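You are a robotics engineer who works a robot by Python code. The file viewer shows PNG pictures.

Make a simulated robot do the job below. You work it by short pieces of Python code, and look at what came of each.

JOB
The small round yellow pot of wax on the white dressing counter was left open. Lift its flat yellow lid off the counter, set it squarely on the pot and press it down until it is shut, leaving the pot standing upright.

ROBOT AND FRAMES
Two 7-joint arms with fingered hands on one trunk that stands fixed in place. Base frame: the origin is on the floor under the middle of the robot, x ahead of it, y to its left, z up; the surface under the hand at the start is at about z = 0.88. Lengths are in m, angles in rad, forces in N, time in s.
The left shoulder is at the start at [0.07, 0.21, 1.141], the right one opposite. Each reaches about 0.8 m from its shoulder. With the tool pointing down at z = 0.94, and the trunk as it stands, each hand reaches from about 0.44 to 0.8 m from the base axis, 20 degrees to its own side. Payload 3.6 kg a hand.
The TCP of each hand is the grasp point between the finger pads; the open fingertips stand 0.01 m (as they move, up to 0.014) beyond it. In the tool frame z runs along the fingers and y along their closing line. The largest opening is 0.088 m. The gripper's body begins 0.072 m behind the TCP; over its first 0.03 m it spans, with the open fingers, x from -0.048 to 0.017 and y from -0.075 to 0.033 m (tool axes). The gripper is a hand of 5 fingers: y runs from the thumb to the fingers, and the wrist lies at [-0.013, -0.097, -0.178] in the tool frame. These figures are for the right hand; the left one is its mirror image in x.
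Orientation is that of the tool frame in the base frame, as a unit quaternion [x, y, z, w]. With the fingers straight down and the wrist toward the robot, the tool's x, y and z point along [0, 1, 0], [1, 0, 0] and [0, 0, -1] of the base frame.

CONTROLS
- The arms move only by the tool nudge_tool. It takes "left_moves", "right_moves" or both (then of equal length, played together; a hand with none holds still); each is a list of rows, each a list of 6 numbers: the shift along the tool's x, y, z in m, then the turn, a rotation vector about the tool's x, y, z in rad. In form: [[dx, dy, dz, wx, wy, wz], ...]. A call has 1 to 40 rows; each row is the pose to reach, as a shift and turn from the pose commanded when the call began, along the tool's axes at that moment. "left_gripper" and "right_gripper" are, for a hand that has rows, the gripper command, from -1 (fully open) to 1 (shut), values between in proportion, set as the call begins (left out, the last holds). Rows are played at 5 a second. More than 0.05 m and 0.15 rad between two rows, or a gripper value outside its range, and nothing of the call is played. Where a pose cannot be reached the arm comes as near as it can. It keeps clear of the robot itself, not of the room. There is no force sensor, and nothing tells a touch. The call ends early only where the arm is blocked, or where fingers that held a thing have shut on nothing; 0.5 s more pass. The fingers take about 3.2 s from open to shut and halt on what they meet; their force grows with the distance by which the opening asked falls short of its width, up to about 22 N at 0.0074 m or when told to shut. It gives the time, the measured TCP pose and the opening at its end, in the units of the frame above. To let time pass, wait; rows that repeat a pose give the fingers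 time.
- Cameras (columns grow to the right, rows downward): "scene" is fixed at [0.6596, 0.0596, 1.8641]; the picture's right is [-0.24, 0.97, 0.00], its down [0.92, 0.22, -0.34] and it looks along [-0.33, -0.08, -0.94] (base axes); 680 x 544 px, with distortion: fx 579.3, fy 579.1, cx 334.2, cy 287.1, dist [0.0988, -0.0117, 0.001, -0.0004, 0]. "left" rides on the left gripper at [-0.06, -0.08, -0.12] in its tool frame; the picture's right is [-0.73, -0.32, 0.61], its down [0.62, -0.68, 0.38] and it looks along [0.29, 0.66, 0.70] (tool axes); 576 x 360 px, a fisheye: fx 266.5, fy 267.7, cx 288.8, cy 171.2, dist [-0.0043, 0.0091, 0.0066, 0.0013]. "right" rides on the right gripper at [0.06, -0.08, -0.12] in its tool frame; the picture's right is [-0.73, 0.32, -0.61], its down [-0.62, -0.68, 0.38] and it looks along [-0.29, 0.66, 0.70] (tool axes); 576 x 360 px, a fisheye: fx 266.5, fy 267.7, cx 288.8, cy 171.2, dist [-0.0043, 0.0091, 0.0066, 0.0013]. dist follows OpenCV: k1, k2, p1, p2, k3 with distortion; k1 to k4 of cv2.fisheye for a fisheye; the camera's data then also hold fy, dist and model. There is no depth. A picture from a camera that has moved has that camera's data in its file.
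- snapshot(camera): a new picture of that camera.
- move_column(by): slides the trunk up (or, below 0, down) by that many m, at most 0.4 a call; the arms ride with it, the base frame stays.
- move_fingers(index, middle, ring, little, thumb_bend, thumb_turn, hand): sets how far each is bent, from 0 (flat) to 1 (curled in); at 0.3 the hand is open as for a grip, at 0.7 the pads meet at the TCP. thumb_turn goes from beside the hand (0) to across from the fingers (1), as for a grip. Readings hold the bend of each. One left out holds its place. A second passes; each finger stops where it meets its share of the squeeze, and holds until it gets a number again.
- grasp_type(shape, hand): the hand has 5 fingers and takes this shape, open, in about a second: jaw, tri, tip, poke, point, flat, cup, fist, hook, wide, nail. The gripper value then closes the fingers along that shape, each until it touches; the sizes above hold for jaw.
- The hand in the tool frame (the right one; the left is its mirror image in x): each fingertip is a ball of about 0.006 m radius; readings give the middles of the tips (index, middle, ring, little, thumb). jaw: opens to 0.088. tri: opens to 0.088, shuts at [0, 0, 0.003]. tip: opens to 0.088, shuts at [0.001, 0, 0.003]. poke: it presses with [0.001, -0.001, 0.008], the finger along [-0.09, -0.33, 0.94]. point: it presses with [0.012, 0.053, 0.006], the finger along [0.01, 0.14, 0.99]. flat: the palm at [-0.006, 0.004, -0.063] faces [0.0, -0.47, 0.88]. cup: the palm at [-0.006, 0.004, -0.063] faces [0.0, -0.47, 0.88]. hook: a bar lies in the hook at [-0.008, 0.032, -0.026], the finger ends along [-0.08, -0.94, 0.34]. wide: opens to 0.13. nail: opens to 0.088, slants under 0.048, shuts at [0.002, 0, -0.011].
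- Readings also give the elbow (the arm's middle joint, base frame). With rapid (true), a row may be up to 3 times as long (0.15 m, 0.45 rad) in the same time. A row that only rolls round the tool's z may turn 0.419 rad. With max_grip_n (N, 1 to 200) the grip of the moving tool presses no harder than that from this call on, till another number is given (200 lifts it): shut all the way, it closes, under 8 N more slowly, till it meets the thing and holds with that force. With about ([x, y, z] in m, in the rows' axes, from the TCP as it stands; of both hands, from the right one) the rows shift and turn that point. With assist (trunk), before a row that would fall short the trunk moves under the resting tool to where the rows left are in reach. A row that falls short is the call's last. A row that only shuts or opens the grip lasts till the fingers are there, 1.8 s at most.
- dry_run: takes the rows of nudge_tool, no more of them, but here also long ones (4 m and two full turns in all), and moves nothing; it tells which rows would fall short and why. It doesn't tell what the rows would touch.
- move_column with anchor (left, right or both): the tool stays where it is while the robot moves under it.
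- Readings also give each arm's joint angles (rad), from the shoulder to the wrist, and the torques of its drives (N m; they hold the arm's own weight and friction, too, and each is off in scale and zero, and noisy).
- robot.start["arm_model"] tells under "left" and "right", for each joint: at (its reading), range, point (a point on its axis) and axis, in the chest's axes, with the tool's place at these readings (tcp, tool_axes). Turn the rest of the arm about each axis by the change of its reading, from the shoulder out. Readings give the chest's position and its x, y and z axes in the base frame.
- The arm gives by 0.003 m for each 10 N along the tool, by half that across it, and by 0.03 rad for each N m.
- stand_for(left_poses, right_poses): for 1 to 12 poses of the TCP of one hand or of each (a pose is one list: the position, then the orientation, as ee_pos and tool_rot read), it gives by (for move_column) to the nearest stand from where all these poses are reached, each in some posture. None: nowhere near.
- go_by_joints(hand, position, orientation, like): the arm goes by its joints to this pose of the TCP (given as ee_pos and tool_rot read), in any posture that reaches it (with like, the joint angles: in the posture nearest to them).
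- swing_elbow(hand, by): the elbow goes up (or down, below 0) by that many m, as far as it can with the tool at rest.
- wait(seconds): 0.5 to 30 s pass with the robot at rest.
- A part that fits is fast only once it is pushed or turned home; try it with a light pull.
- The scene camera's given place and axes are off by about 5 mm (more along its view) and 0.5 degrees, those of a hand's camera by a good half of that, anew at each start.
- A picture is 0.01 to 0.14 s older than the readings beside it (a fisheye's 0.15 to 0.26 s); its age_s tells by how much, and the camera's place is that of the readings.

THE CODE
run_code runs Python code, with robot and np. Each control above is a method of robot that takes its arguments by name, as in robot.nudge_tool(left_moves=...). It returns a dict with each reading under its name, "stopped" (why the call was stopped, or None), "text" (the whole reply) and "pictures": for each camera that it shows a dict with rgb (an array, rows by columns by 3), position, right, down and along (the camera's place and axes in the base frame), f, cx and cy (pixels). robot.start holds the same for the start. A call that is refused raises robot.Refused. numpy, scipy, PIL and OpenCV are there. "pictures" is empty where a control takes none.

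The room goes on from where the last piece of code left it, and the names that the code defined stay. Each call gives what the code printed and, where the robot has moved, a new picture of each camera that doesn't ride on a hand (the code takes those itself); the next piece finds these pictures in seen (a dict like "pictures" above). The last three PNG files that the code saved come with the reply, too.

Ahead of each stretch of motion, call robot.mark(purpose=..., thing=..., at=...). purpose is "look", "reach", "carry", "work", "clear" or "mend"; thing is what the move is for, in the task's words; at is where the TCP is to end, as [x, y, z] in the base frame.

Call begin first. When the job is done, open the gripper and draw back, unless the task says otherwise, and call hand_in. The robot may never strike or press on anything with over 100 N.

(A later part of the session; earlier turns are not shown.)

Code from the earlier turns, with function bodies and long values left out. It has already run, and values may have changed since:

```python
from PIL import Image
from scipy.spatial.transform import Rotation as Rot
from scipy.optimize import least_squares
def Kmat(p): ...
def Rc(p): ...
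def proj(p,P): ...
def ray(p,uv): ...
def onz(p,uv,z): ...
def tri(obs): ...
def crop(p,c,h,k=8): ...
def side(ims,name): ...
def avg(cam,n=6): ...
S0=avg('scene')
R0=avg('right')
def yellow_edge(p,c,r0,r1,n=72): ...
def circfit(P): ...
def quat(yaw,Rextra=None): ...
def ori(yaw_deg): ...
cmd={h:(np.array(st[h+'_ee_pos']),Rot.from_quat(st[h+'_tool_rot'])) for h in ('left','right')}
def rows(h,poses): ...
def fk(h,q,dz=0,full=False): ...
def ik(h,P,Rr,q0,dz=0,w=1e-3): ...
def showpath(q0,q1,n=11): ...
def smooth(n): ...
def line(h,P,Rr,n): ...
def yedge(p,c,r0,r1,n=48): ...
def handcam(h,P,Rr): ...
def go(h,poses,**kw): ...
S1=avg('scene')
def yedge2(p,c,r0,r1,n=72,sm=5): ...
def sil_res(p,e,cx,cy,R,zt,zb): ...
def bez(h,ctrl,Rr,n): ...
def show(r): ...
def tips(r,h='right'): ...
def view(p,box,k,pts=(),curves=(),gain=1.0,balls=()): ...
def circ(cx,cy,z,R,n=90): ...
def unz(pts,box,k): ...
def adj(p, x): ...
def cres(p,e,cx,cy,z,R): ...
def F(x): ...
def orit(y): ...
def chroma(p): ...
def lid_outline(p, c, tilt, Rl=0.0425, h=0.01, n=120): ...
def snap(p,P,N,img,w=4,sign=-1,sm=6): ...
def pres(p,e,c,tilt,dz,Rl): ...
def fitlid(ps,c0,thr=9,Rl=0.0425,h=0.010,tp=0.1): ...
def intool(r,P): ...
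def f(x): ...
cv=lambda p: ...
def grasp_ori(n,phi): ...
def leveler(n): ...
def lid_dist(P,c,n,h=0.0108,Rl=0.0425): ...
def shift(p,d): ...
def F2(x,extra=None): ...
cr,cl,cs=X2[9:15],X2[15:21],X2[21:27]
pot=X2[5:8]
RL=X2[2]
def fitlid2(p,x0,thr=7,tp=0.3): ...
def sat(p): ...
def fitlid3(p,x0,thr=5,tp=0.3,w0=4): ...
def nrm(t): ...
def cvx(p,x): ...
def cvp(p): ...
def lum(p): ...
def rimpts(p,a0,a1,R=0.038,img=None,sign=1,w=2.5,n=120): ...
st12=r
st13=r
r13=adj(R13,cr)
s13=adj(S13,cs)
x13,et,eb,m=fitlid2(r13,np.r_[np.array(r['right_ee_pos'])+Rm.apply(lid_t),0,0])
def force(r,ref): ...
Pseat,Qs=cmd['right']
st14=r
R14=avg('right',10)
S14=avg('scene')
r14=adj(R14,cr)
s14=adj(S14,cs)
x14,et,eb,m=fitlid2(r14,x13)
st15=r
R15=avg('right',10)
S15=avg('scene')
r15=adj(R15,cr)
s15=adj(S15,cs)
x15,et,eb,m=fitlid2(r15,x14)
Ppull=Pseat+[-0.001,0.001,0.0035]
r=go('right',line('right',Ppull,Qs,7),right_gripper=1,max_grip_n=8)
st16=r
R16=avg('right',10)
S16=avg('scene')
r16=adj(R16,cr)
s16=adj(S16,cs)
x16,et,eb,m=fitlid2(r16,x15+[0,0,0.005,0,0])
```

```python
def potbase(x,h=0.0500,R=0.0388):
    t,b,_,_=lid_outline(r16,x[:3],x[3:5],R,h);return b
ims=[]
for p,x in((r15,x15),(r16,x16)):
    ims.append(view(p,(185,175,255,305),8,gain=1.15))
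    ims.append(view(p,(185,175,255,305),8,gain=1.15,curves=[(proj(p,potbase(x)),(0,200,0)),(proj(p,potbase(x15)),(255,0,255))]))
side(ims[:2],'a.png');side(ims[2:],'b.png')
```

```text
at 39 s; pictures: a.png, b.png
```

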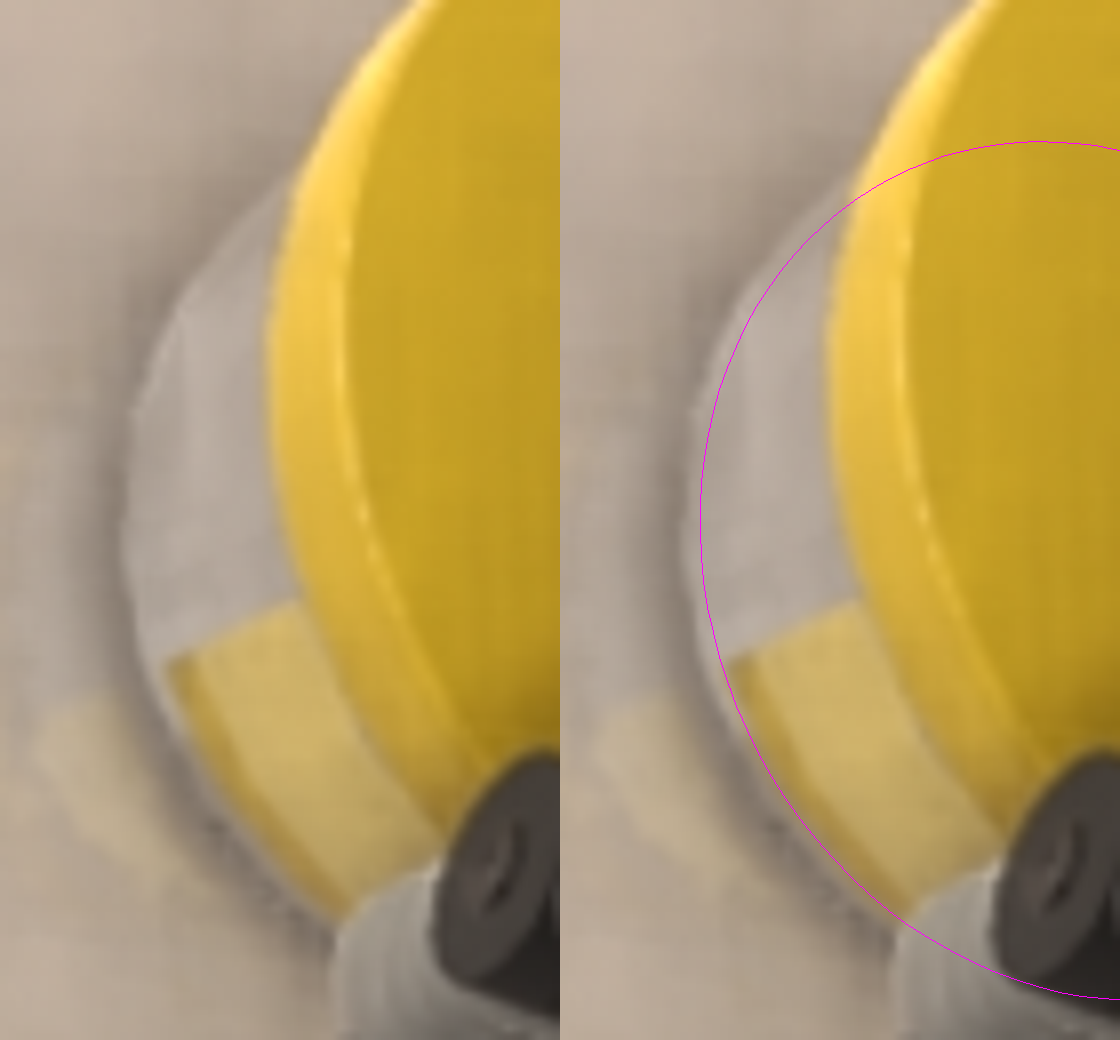

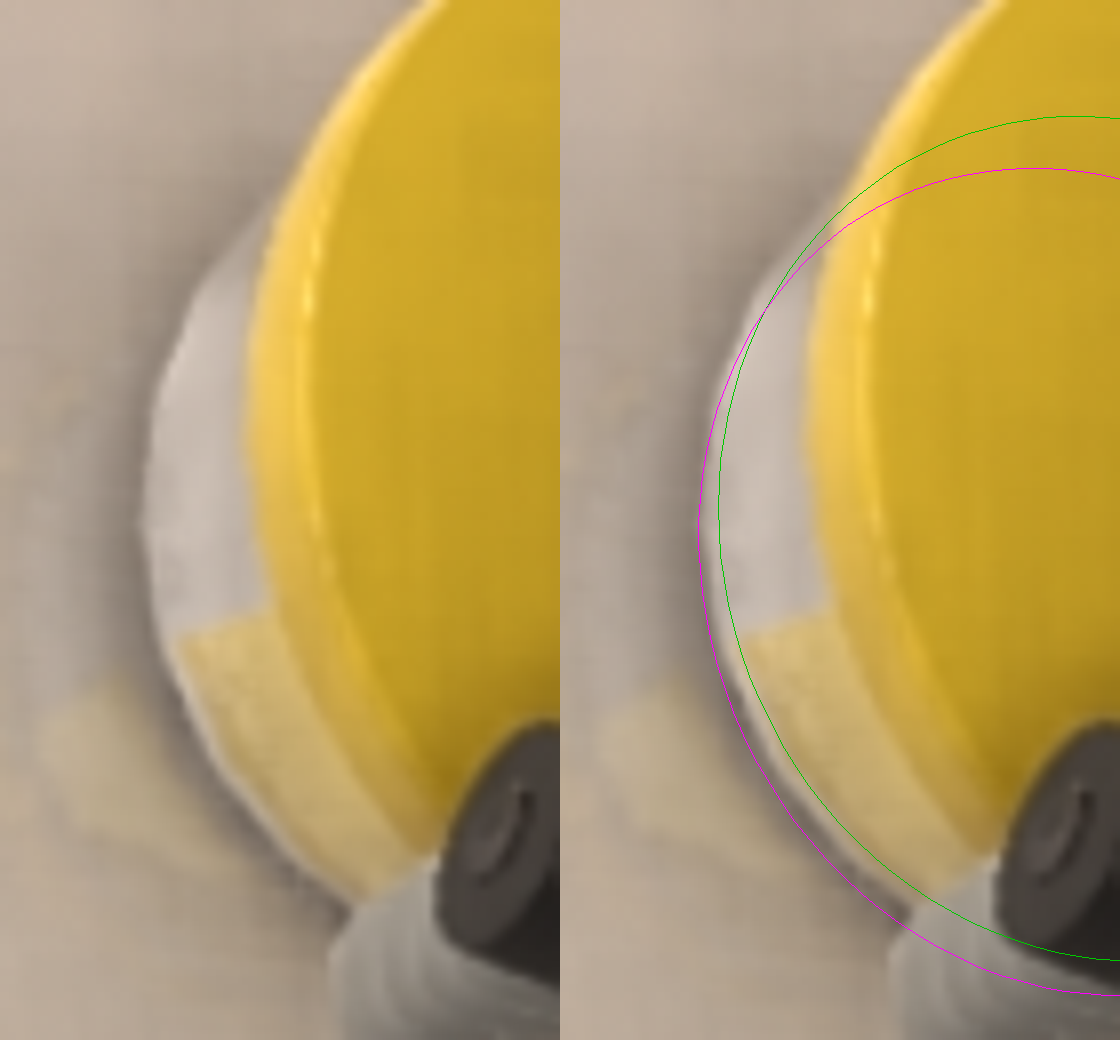

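```python
b=potbase(x16);piv=b[np.argmin(b[:,2])];print(piv)
D=Rot.from_rotvec(-0.6*np.r_[x16[3:5],0])
p0,q0_=cmd['right']
Pd=piv+D.apply(p0-piv)+[0.0015,0.0003,-0.0045];Qd=D*q0_
robot.mark(purpose="work",thing="pot of wax",at=Pd.tolist())
r=go('right',line('right',Pd,Qd,6));show(r);st17=r
print('force',force(r,st12))
R17=avg('right',10);S17=avg('scene')
r17=adj(R17,cr);s17=adj(S17,cs)
x17,et,eb,m=fitlid2(r17,x15+[0.003,0.001,0,0,0]);print(x17,np.degrees(x17[3:]),intool(st17,x17[:3]),m,'cmd',cmd['right'][0])
side([view(r17,(170,130,360,345),4,gain=1.2),view(r17,(170,130,360,345),4,gain=1.2,curves=cvx(r17,x17))],'r.png')
```

```text
[ 0.4909 -0.3026  0.8799]
time_s 40.7
right_ee_pos [0.5271, -0.2894, 0.923]
right_tool_rot [0.573, 0.819, 0.0, -0.039]
right_grip_width 0.0828
right_bend [0.35, 0.36, 0.36, 0.42, 0.3, 0.98]
right_fingertips [[0.0056, 0.0441, 0.0046], [-0.0096, 0.0442, 0.0028], [-0.0225, 0.0445, -0.0004], [-0.0365, 0.0404, -0.0123], [-0.0004, -0.0494, 0.0008]]
right_joint angles [1.504, 1.234, -1.597, 1.861, 1.388, -0.899, 0.354]
right_joint torques [8.47, -0.17, 4.89, 0.22, -0.46, 0.22, -0.08]
chest position [0.0018, 0.0001, 1.1374]
force [1.2173 1.1047 0.3642]
[ 0.5293 -0.2965  0.9303  0.006  -0.0118] [ 0.3431 -0.674 ] [-0.0069 -0.0007 -0.0077] 0.10710061278550054 cmd [ 0.5274 -0.2902  0.9211]
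at 41 s; pictures: scene, r.png
```

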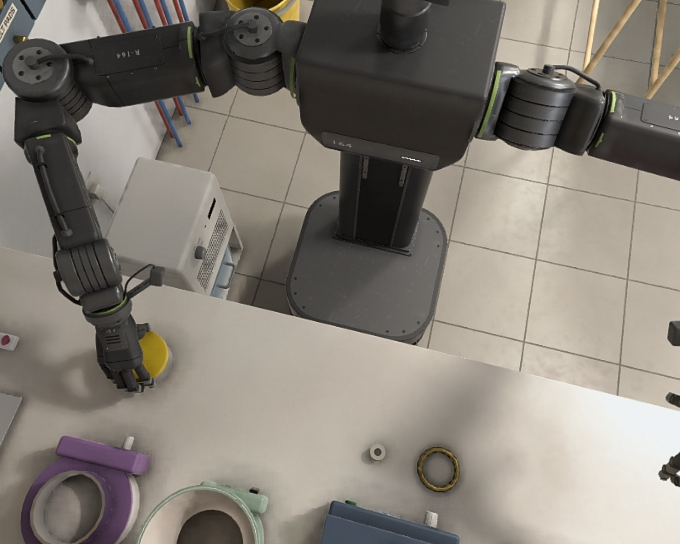

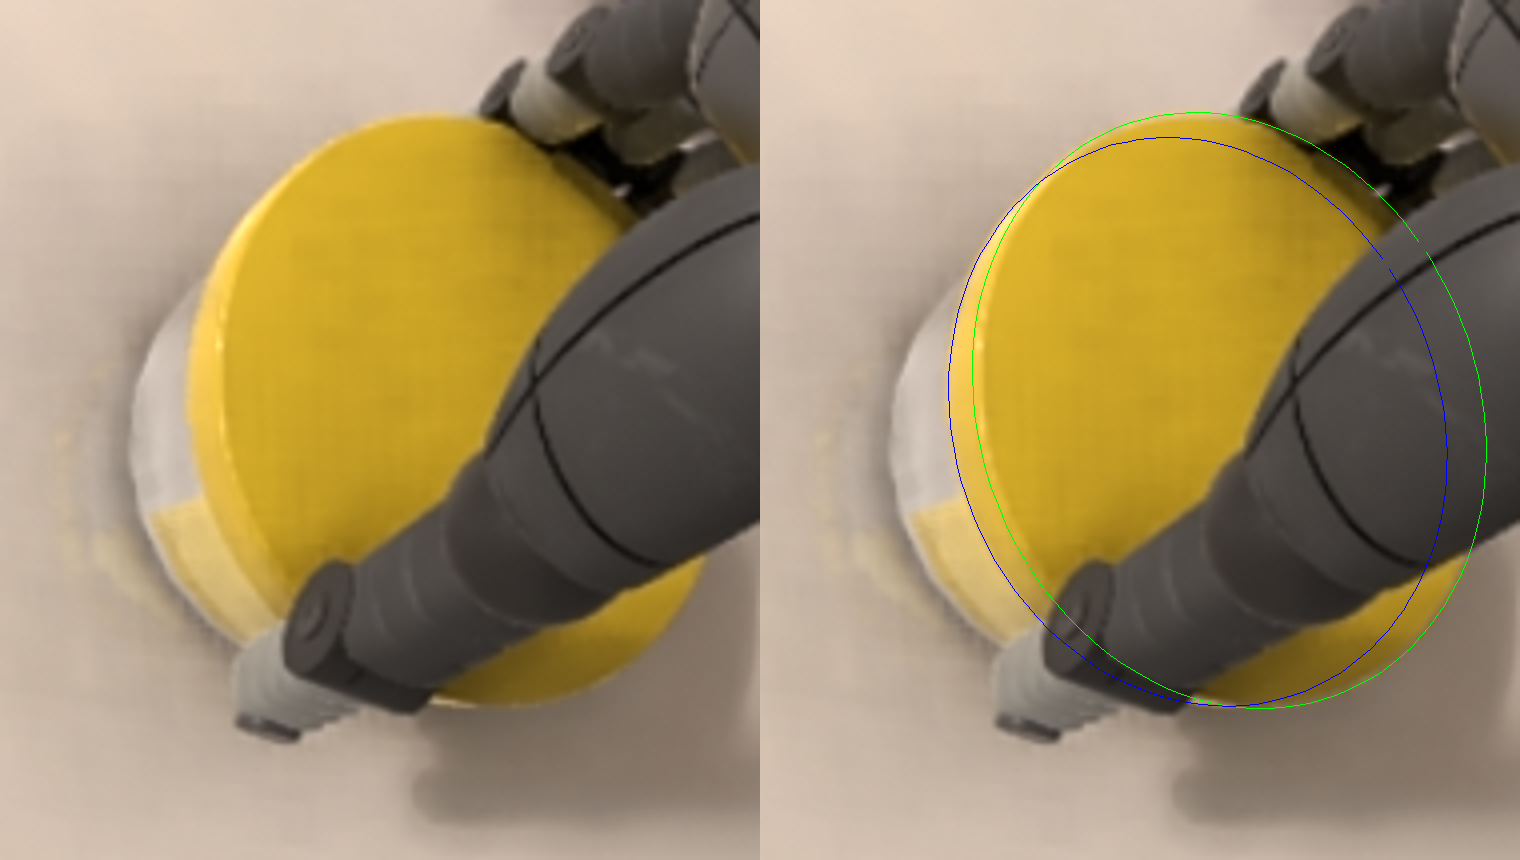

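```python
Pe=np.array([0.49,-0.35,1.06])
robot.mark(purpose="clear",thing="flat yellow lid",at=Pe.tolist())
r=go('right',[cmd['right']],right_gripper=-0.8);print(r['right_grip_width'],r['right_fingertips'])
if r['right_grip_width']>0.105:
    ps=bez('right',[Pd+[0,0,0.06],Pd+[-0.005,-0.01,0.11],Pe],ori(10),11)
    d=robot.dry_run(right_moves=rows('right',ps))['text'];print(d)
    r=go('right',ps);show(r);st18=r
    R18=avg('right',10);S18=avg('scene')
    r18=adj(R18,cr);s18=adj(S18,cs)
    x18,et,eb,m=fitlid2(r18,np.r_[x17[:2],0.929,0,0]);print(x18,np.degrees(x18[3:]),m)
    u=proj(r18,x18[:3])[0].astype(int);box=(u[0]-60,u[1]-55,u[0]+55,u[1]+60)
    side([view(r18,box,7,gain=1.1),view(r18,box,7,gain=1.1,curves=cvx(r18,x18)+[(proj(r18,potbase(x18)),(255,0,255))])],'r.png')
    side([view(s18,(100,315,185,395),9,gain=1.1),view(s18,(100,315,185,395),9,gain=1.1,curves=cvx(s18,x18)+[(proj(s18,potbase(x18)),(255,0,255))])],'s.png')
```

```text
0.1187 [[0.0041, 0.0641, -0.0065], [-0.0089, 0.0636, -0.0064], [-0.0237, 0.0646, -0.0093], [-0.0371, 0.06, -0.0261], [0.0001, -0.0655, -0.0087]]
every row is in reach
right fingertips at the last pose, as now bent (base frame): [[0.552, -0.333, 1.066], [0.554, -0.347, 1.065], [0.558, -0.361, 1.068], [0.555, -0.376, 1.085], [0.426, -0.361, 1.067]]
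time_s 44.9
right_ee_pos [0.4901, -0.3487, 1.0608]
right_tool_rot [0.643, 0.766, 0.003, 0.0]
right_grip_width 0.119
right_bend [0.19, 0.2, 0.18, 0.09, 0.0, 1.0]
right_fingertips [[0.0041, 0.0641, -0.0065], [-0.0089, 0.0636, -0.0064], [-0.0237, 0.0646, -0.0093], [-0.0371, 0.06, -0.0261], [0.0001, -0.0655, -0.0087]]
right_joint angles [1.766, 1.412, -1.457, 1.972, 1.468, -1.239, 0.417]
right_joint torques [6.93, -2.36, 5.64, -0.03, -0.42, 0.33, 0.07]
chest position [0.0032, -0.0001, 1.1382]
[ 0.5336 -0.2993  0.9292 -0.028   0.0687] [-1.6025  3.9372] 0.2500638558585708
at 45 s; pictures: scene, r.png, s.png
```

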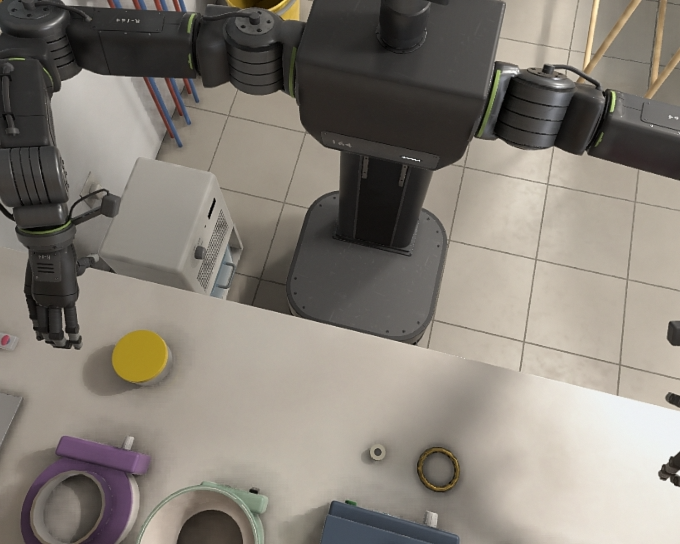

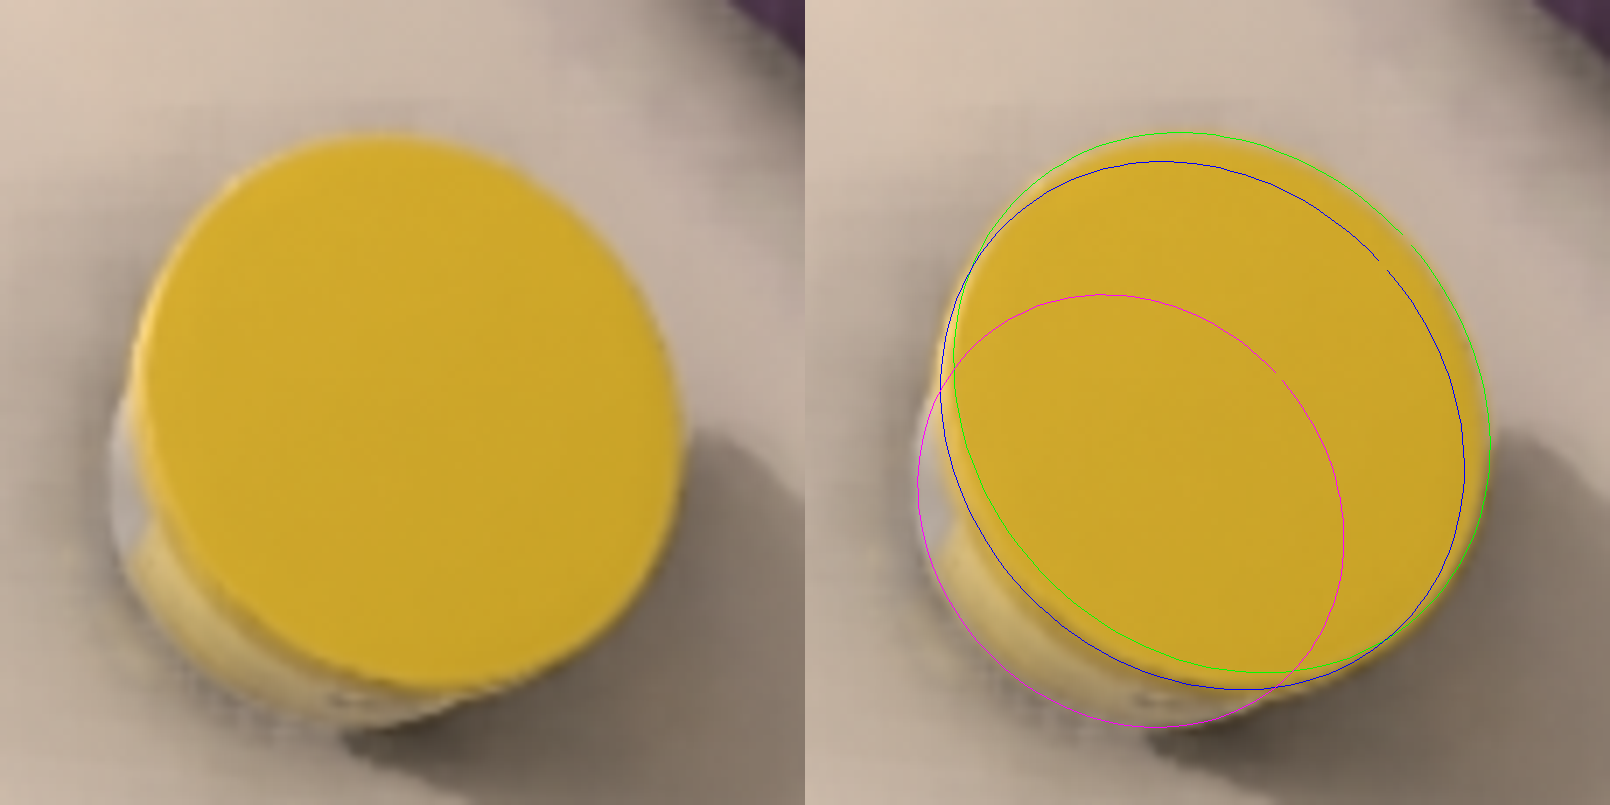

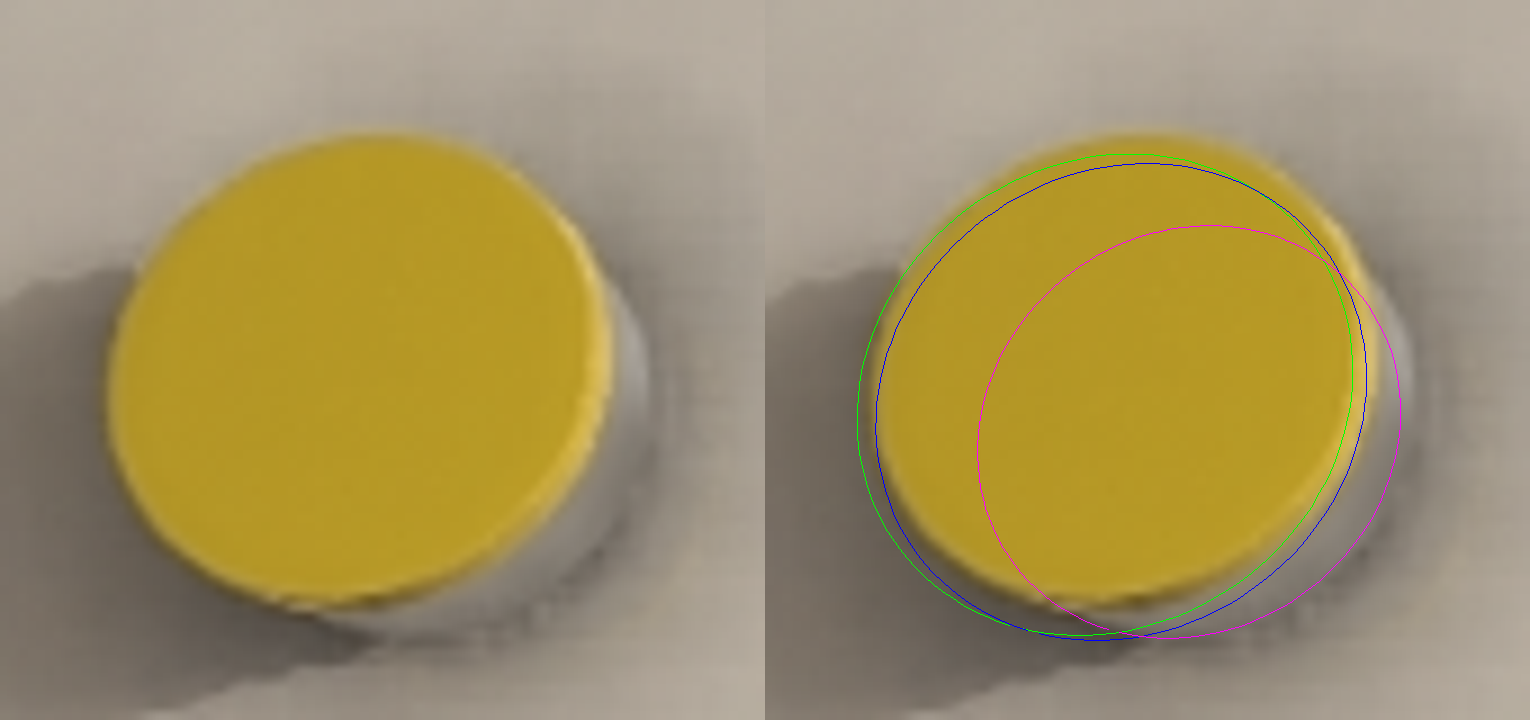

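```python
bx=(box[0],box[1])
R18top=unz([(380,130),(470,148),(560,198),(630,275),(675,370),(685,460),(665,555),(610,630),(530,672),(440,680),(340,655),(250,595),(185,515),(150,420),(150,320),(200,215),(280,152)],bx,7)
S18top=unz([(375,130),(470,148),(545,205),(590,290),(592,380),(555,470),(480,550),(390,590),(300,597),(200,565),(130,490),(106,400),(130,295),(195,207),(280,150)],(100,315),9)
R18base=unz([(125,400),(108,470),(118,555),(160,630),(230,692),(310,725),(380,728)],bx,7)
S18base=unz([(630,315),(650,385),(640,465),(600,535),(535,597),(450,633),(375,637)],(100,315),9)
s=least_squares(lambda x:np.r_[pres(r18,R18top,x[:3],x[3:5],0,RL-.0005),pres(s18,S18top,x[:3],x[3:5],0,RL-.0005)],np.r_[x17[:3],0,0],x_scale=[.001]*3+[.01]*2)
print('lid',s.x[:3],np.degrees(s.x[3:]),s.fun.std())
b=least_squares(lambda x:np.r_[cres(r18,R18base,x[0],x[1],0.880,0.0392),cres(s18,S18base,x[0],x[1],0.880,0.0392)],x17[:2]);print('pot base',b.x,b.fun.std())
xv=np.r_[s.x[:3],0,0]
side([view(r18,box,6,gain=1.1,curves=cvx(r18,xv)+[(proj(r18,potbase(xv,0.049,0.0392)),(255,0,255))]),view(s18,(100,315,185,395),9,gain=1.1,curves=cvx(s18,xv)+[(proj(s18,potbase(xv,0.049,0.0392)),(255,0,255))])],'a.png')
side([Image.fromarray(S1['rgb']),Image.fromarray(S18['rgb'])],'b.png')
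```

```text
lid [ 0.5301 -0.2992  0.9343] [-1.0278  2.8694] 0.7707038746125876
pot base [ 0.5302 -0.2994] 0.49717726675275276
at 45 s; pictures: a.png, b.png
```

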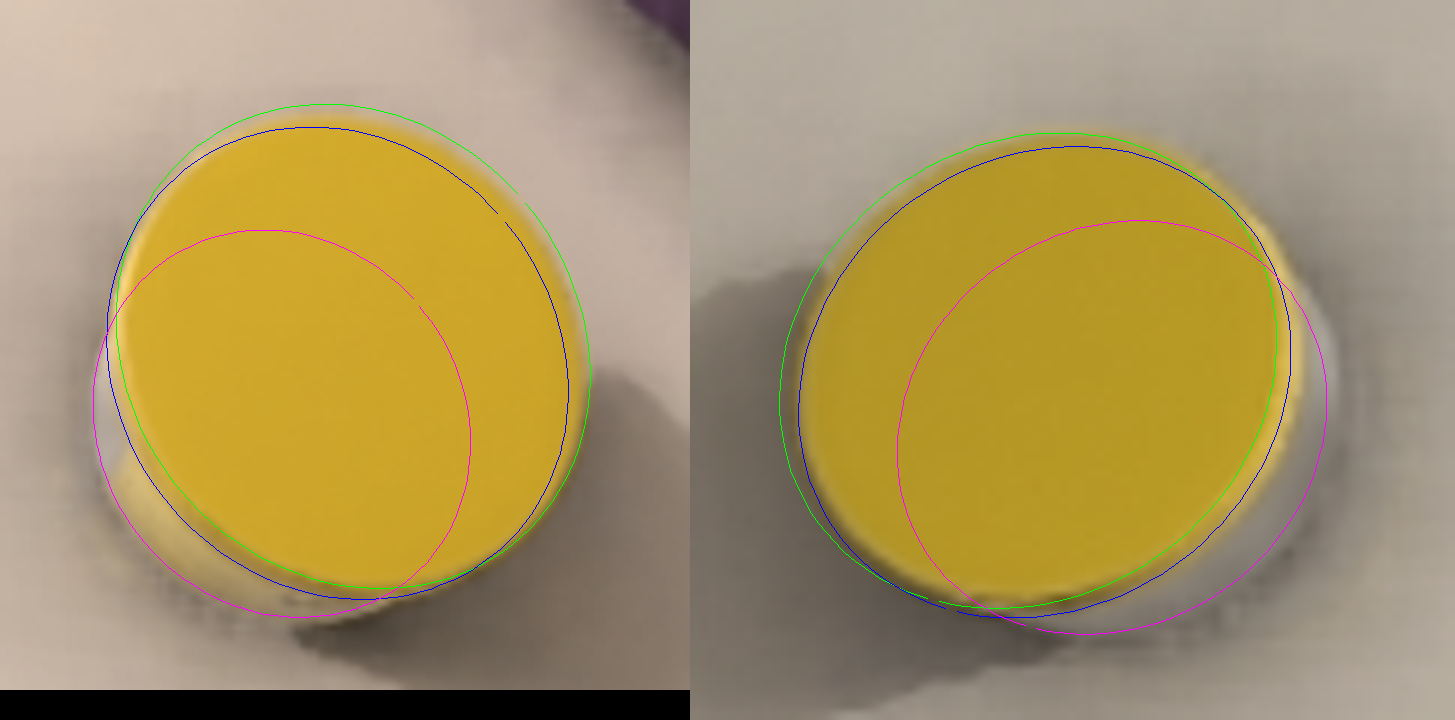

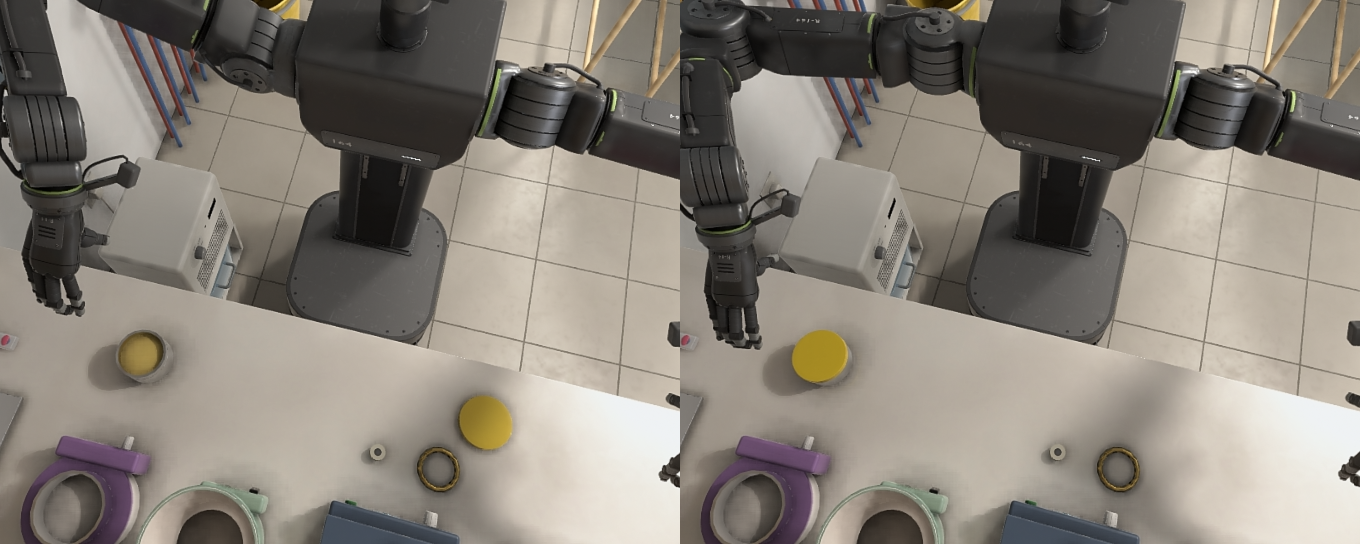

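```python
for nm,p,tp_,bs in (('hand',r18,R18top,R18base),('scene',s18,S18top,S18base)):
    b=least_squares(lambda x:cres(p,bs,x[0],x[1],0.880,0.0392),x17[:2])
    for z in (0.929,0.934):
        a=least_squares(lambda x:cres(p,tp_,x[0],x[1],z,x[2]),np.r_[x17[:2],0.0425]);print(nm,z,'lid',a.x,round(a.fun.std(),2),'base',b.x,'diff',a.x[:2]-b.x)
# scene: shift of the lid edge and of the base edge since the pressed state
def edge_shift(pa,pb,P,a0,a1,img,sign,w):
    n=len(P);a=np.arange(n)*360/n;k=((a-a0)%360)<=((a1-a0)%360)
    return [snap(p,P+d,None,img(p),w,sign)[0][k] for p,d in ((pa,0),(pb,np.array([0.004,0.001,0])))]
e15,e18=edge_shift(s15,s18,circ(0.5245,-0.2985,0.9197,RL,121)[:-1],45,120,chroma,-1,2)
t15,t18=edge_shift(s15,s18,circ(0.5245,-0.2985,0.929,RL,121)[:-1],150,180,chroma,-1,2)
for p,e,t in((s15,e15,t15),(s18,e18,t18)):
    print('lid scene',least_squares(lambda x:np.r_[cres(p,e,x[0],x[1],0.9197,RL),cres(p,t,x[0],x[1],0.929,RL)],x17[:2]).x)
x=np.r_[0.529,-0.2985,0.929,0,0];xs,_,_,ms=fitlid2(s18,x);print('scene alone',xs,np.degrees(xs[3:]),ms)
side([view(s15,(135,325,185,392),11,gain=1.3),view(s18,(135,328,185,395),11,gain=1.3),view(adj(S0,cs),(135,325,185,392),11,gain=1.3)],'a.png')
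side([view(r18,box,7,gain=1.4),view(adj(R0,cr),(145,180,228,263),10,gain=1.4)],'b.png')
L18=avg('left');print(proj(L18,[[0.53,-0.298,0.92]]))
```

```text
hand 0.929 lid [ 0.5329 -0.2998  0.0429] 0.49 base [ 0.5305 -0.2999] diff [0.0024 0.0001]
hand 0.934 lid [ 0.5304 -0.2999  0.042 ] 0.49 base [ 0.5305 -0.2999] diff [-0.0001  0.    ]
scene 0.929 lid [ 0.5279 -0.2993  0.0427] 0.14 base [ 0.5292 -0.2985] diff [-0.0012 -0.0008]
scene 0.934 lid [ 0.5286 -0.2974  0.0425] 0.14 base [ 0.5292 -0.2985] diff [-0.0005  0.0011]
lid scene [ 0.5253 -0.2988]
lid scene [ 0.5285 -0.2995]
scene alone [ 0.5259 -0.3036  0.9171 -0.0254 -0.0596] [-1.4548 -3.416 ] 0.12021327982119671
[[658.4098 -78.5849]]
at 45 s; pictures: a.png, b.png
```

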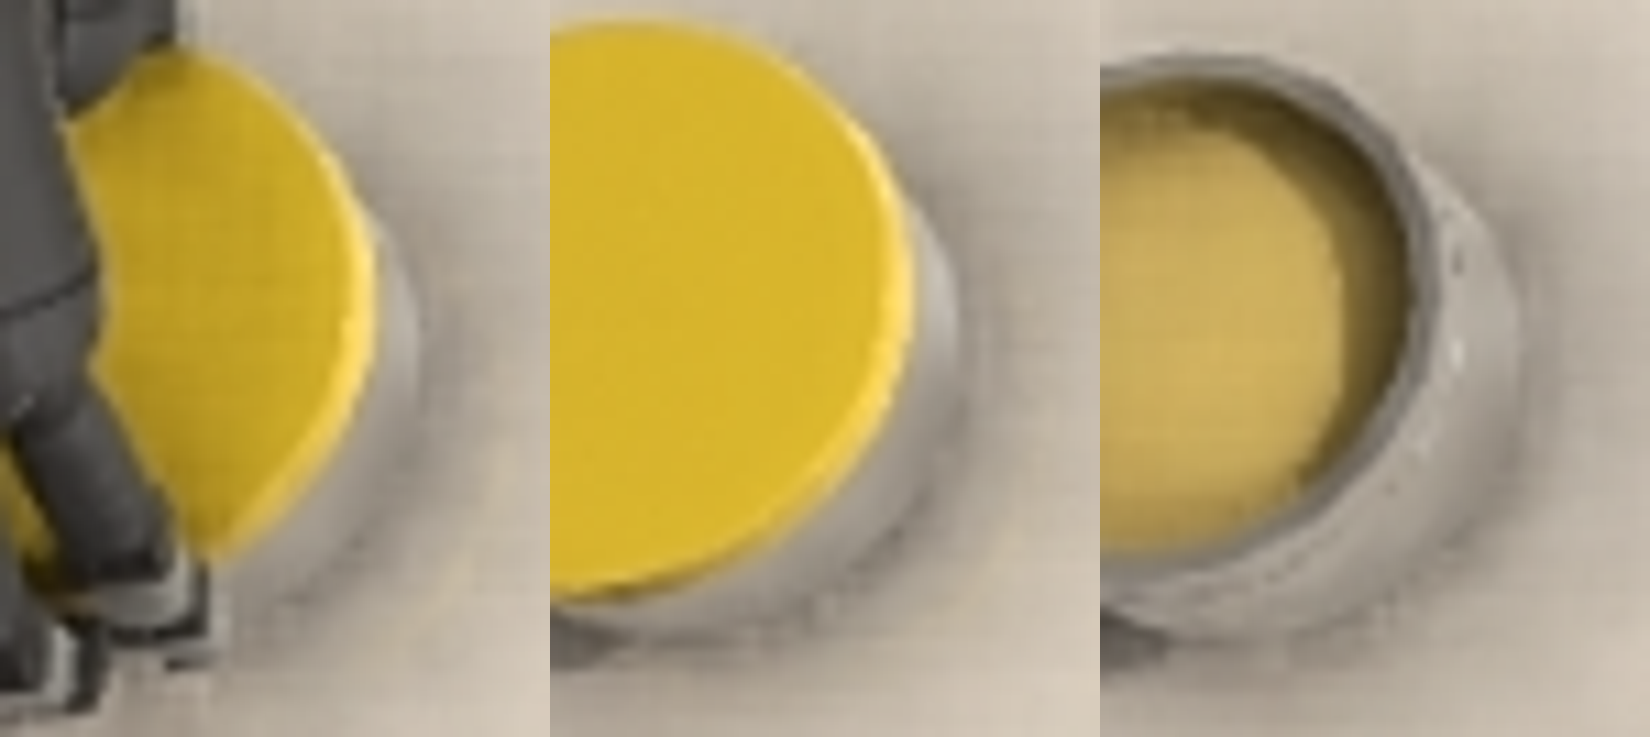

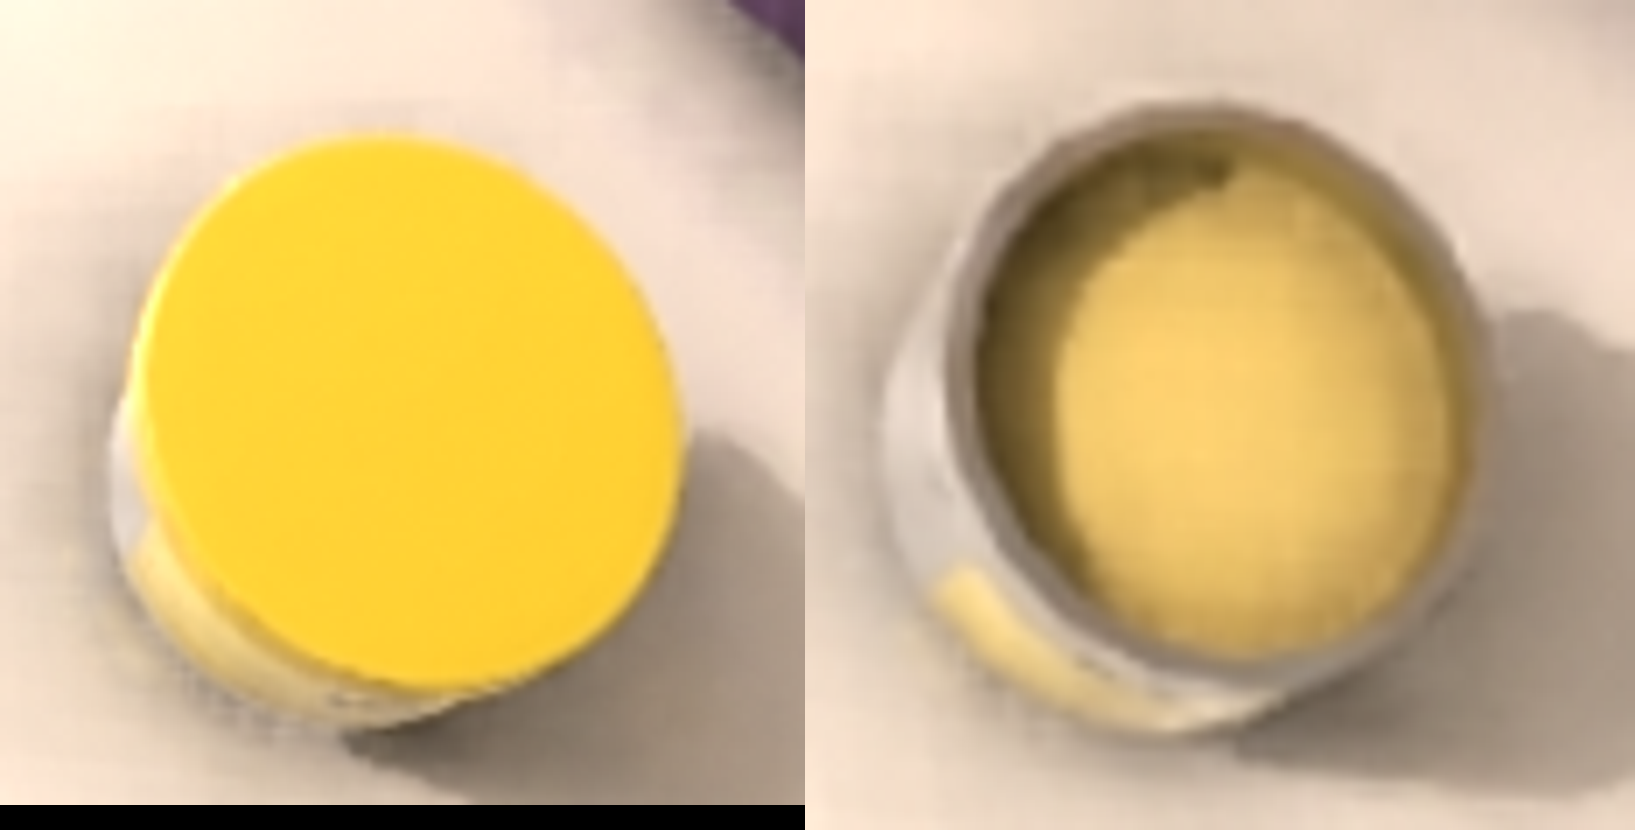

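```python
def shadowfit(p,c0,R,a0,a1,w=4):
    c=np.array(c0,float)
    for it in range(3):
        P=circ(c[0],c[1],0.879,R,121)[:-1];a=np.arange(120)*3;k=((a-a0)%360)<=((a1-a0)%360)
        e=snap(p,P,None,lum(p),w if it==0 else 2,1)[0][k]
        s=least_squares(lambda x:cres(p,e,x[0],x[1],0.879,R),c,loss='cauchy',f_scale=0.5,x_scale=.001);c=s.x
    return c,e,s.fun.std()
s0=adj(S1,cs)
g=onz(s0,[(112.5,367.5)],0.879)[0]
c0_,e0,sd0=shadowfit(s0,g[:2],0.0392*1.02,230,20)
c1_,e1,sd1=shadowfit(s18,c0_+[0.005,-0.003],0.0428*1.02,230,20)
print(c0_,sd0,c1_,sd1)
k=(c0_-pot[:2])/(pot[2]-0.879);print('shadow per m',k)
for z in (0.927,0.929,0.931,0.934):
    a=least_squares(lambda x:cres(s18,S18top,x[0],x[1],z,x[2]),np.r_[x17[:2],0.0425]).x
    print(z,'predicted minus seen shadow, mm',1000*(a[:2]+k*(z-0.879)-c1_))
side([view(s0,(70,320,180,405),7,pts=[e0],gain=1.3),view(s18,(70,320,180,405),7,pts=[e1],gain=1.3)],'a.png')
side([view(adj(R0,cr),(190,95,290,190),8,gain=1.3),view(r18,(205,50,325,165),7,gain=1.3)],'b.png')
```

```text
[ 0.5505 -0.3536] 0.28650664087016287 [ 0.5562 -0.3567] 0.28187942735100546
shadow per m [ 0.5435 -1.1554]
0.927 predicted minus seen shadow, mm [-2.4984  1.165 ]
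0.929 predicted minus seen shadow, mm [-1.131  -0.3818]
0.931 predicted minus seen shadow, mm [ 0.2364 -1.9287]
0.934 predicted minus seen shadow, mm [ 2.2876 -4.249 ]
at 45 s; pictures: a.png, b.png
```

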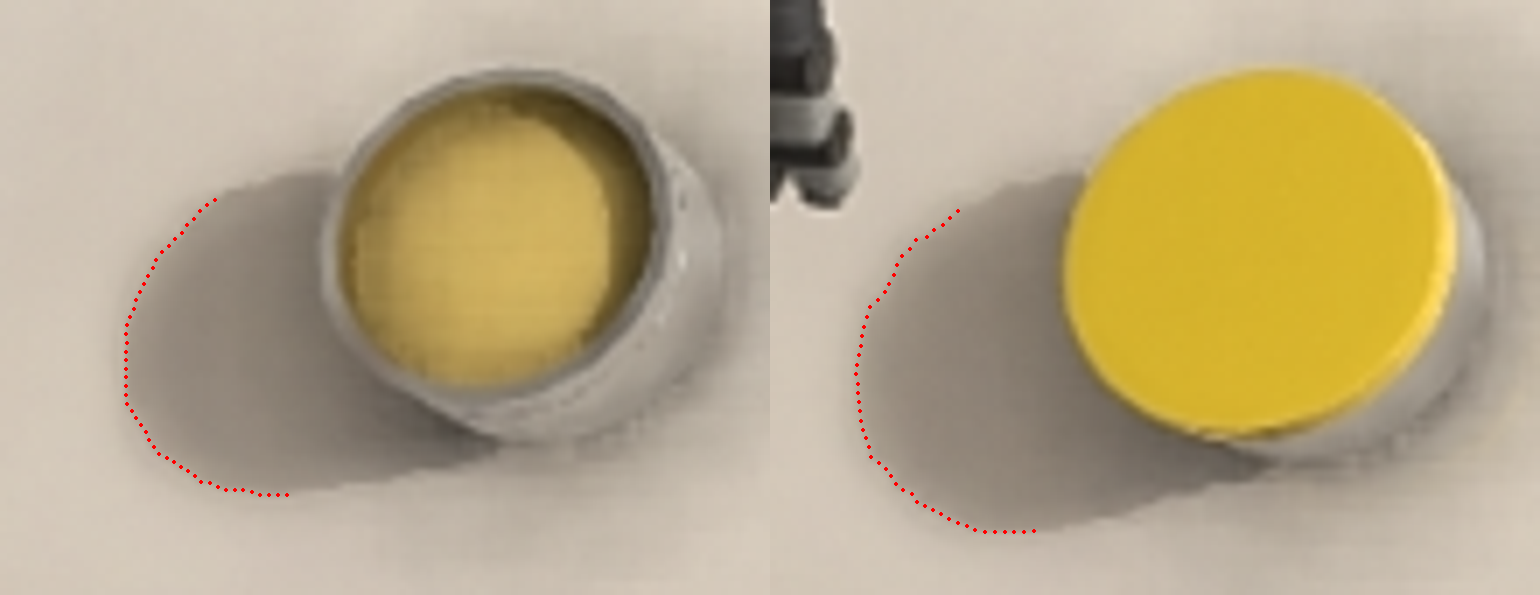

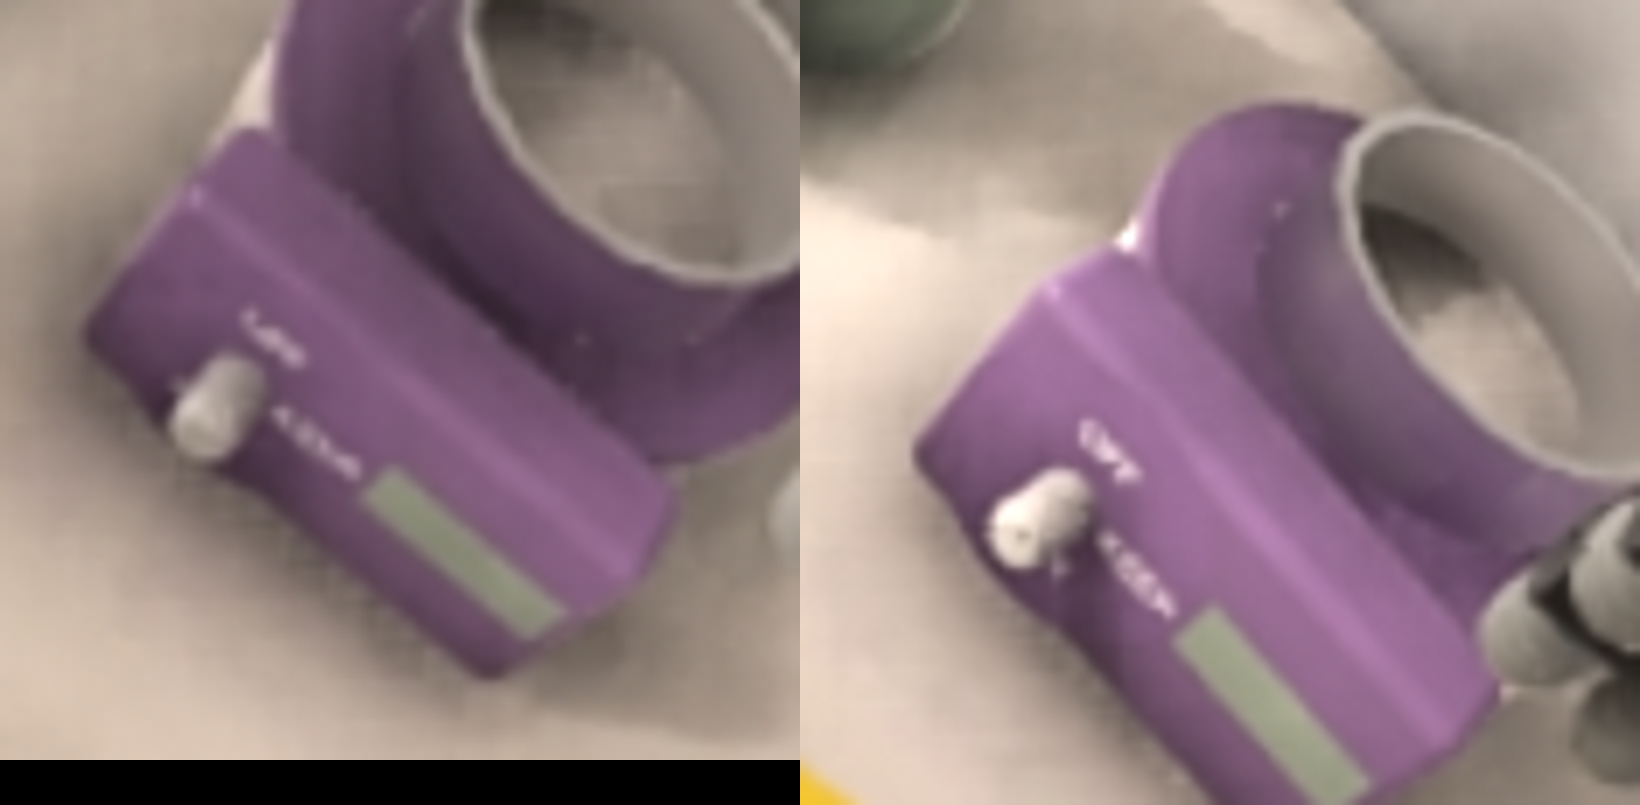

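Request:
hand_in()

```text
Handed in.
```

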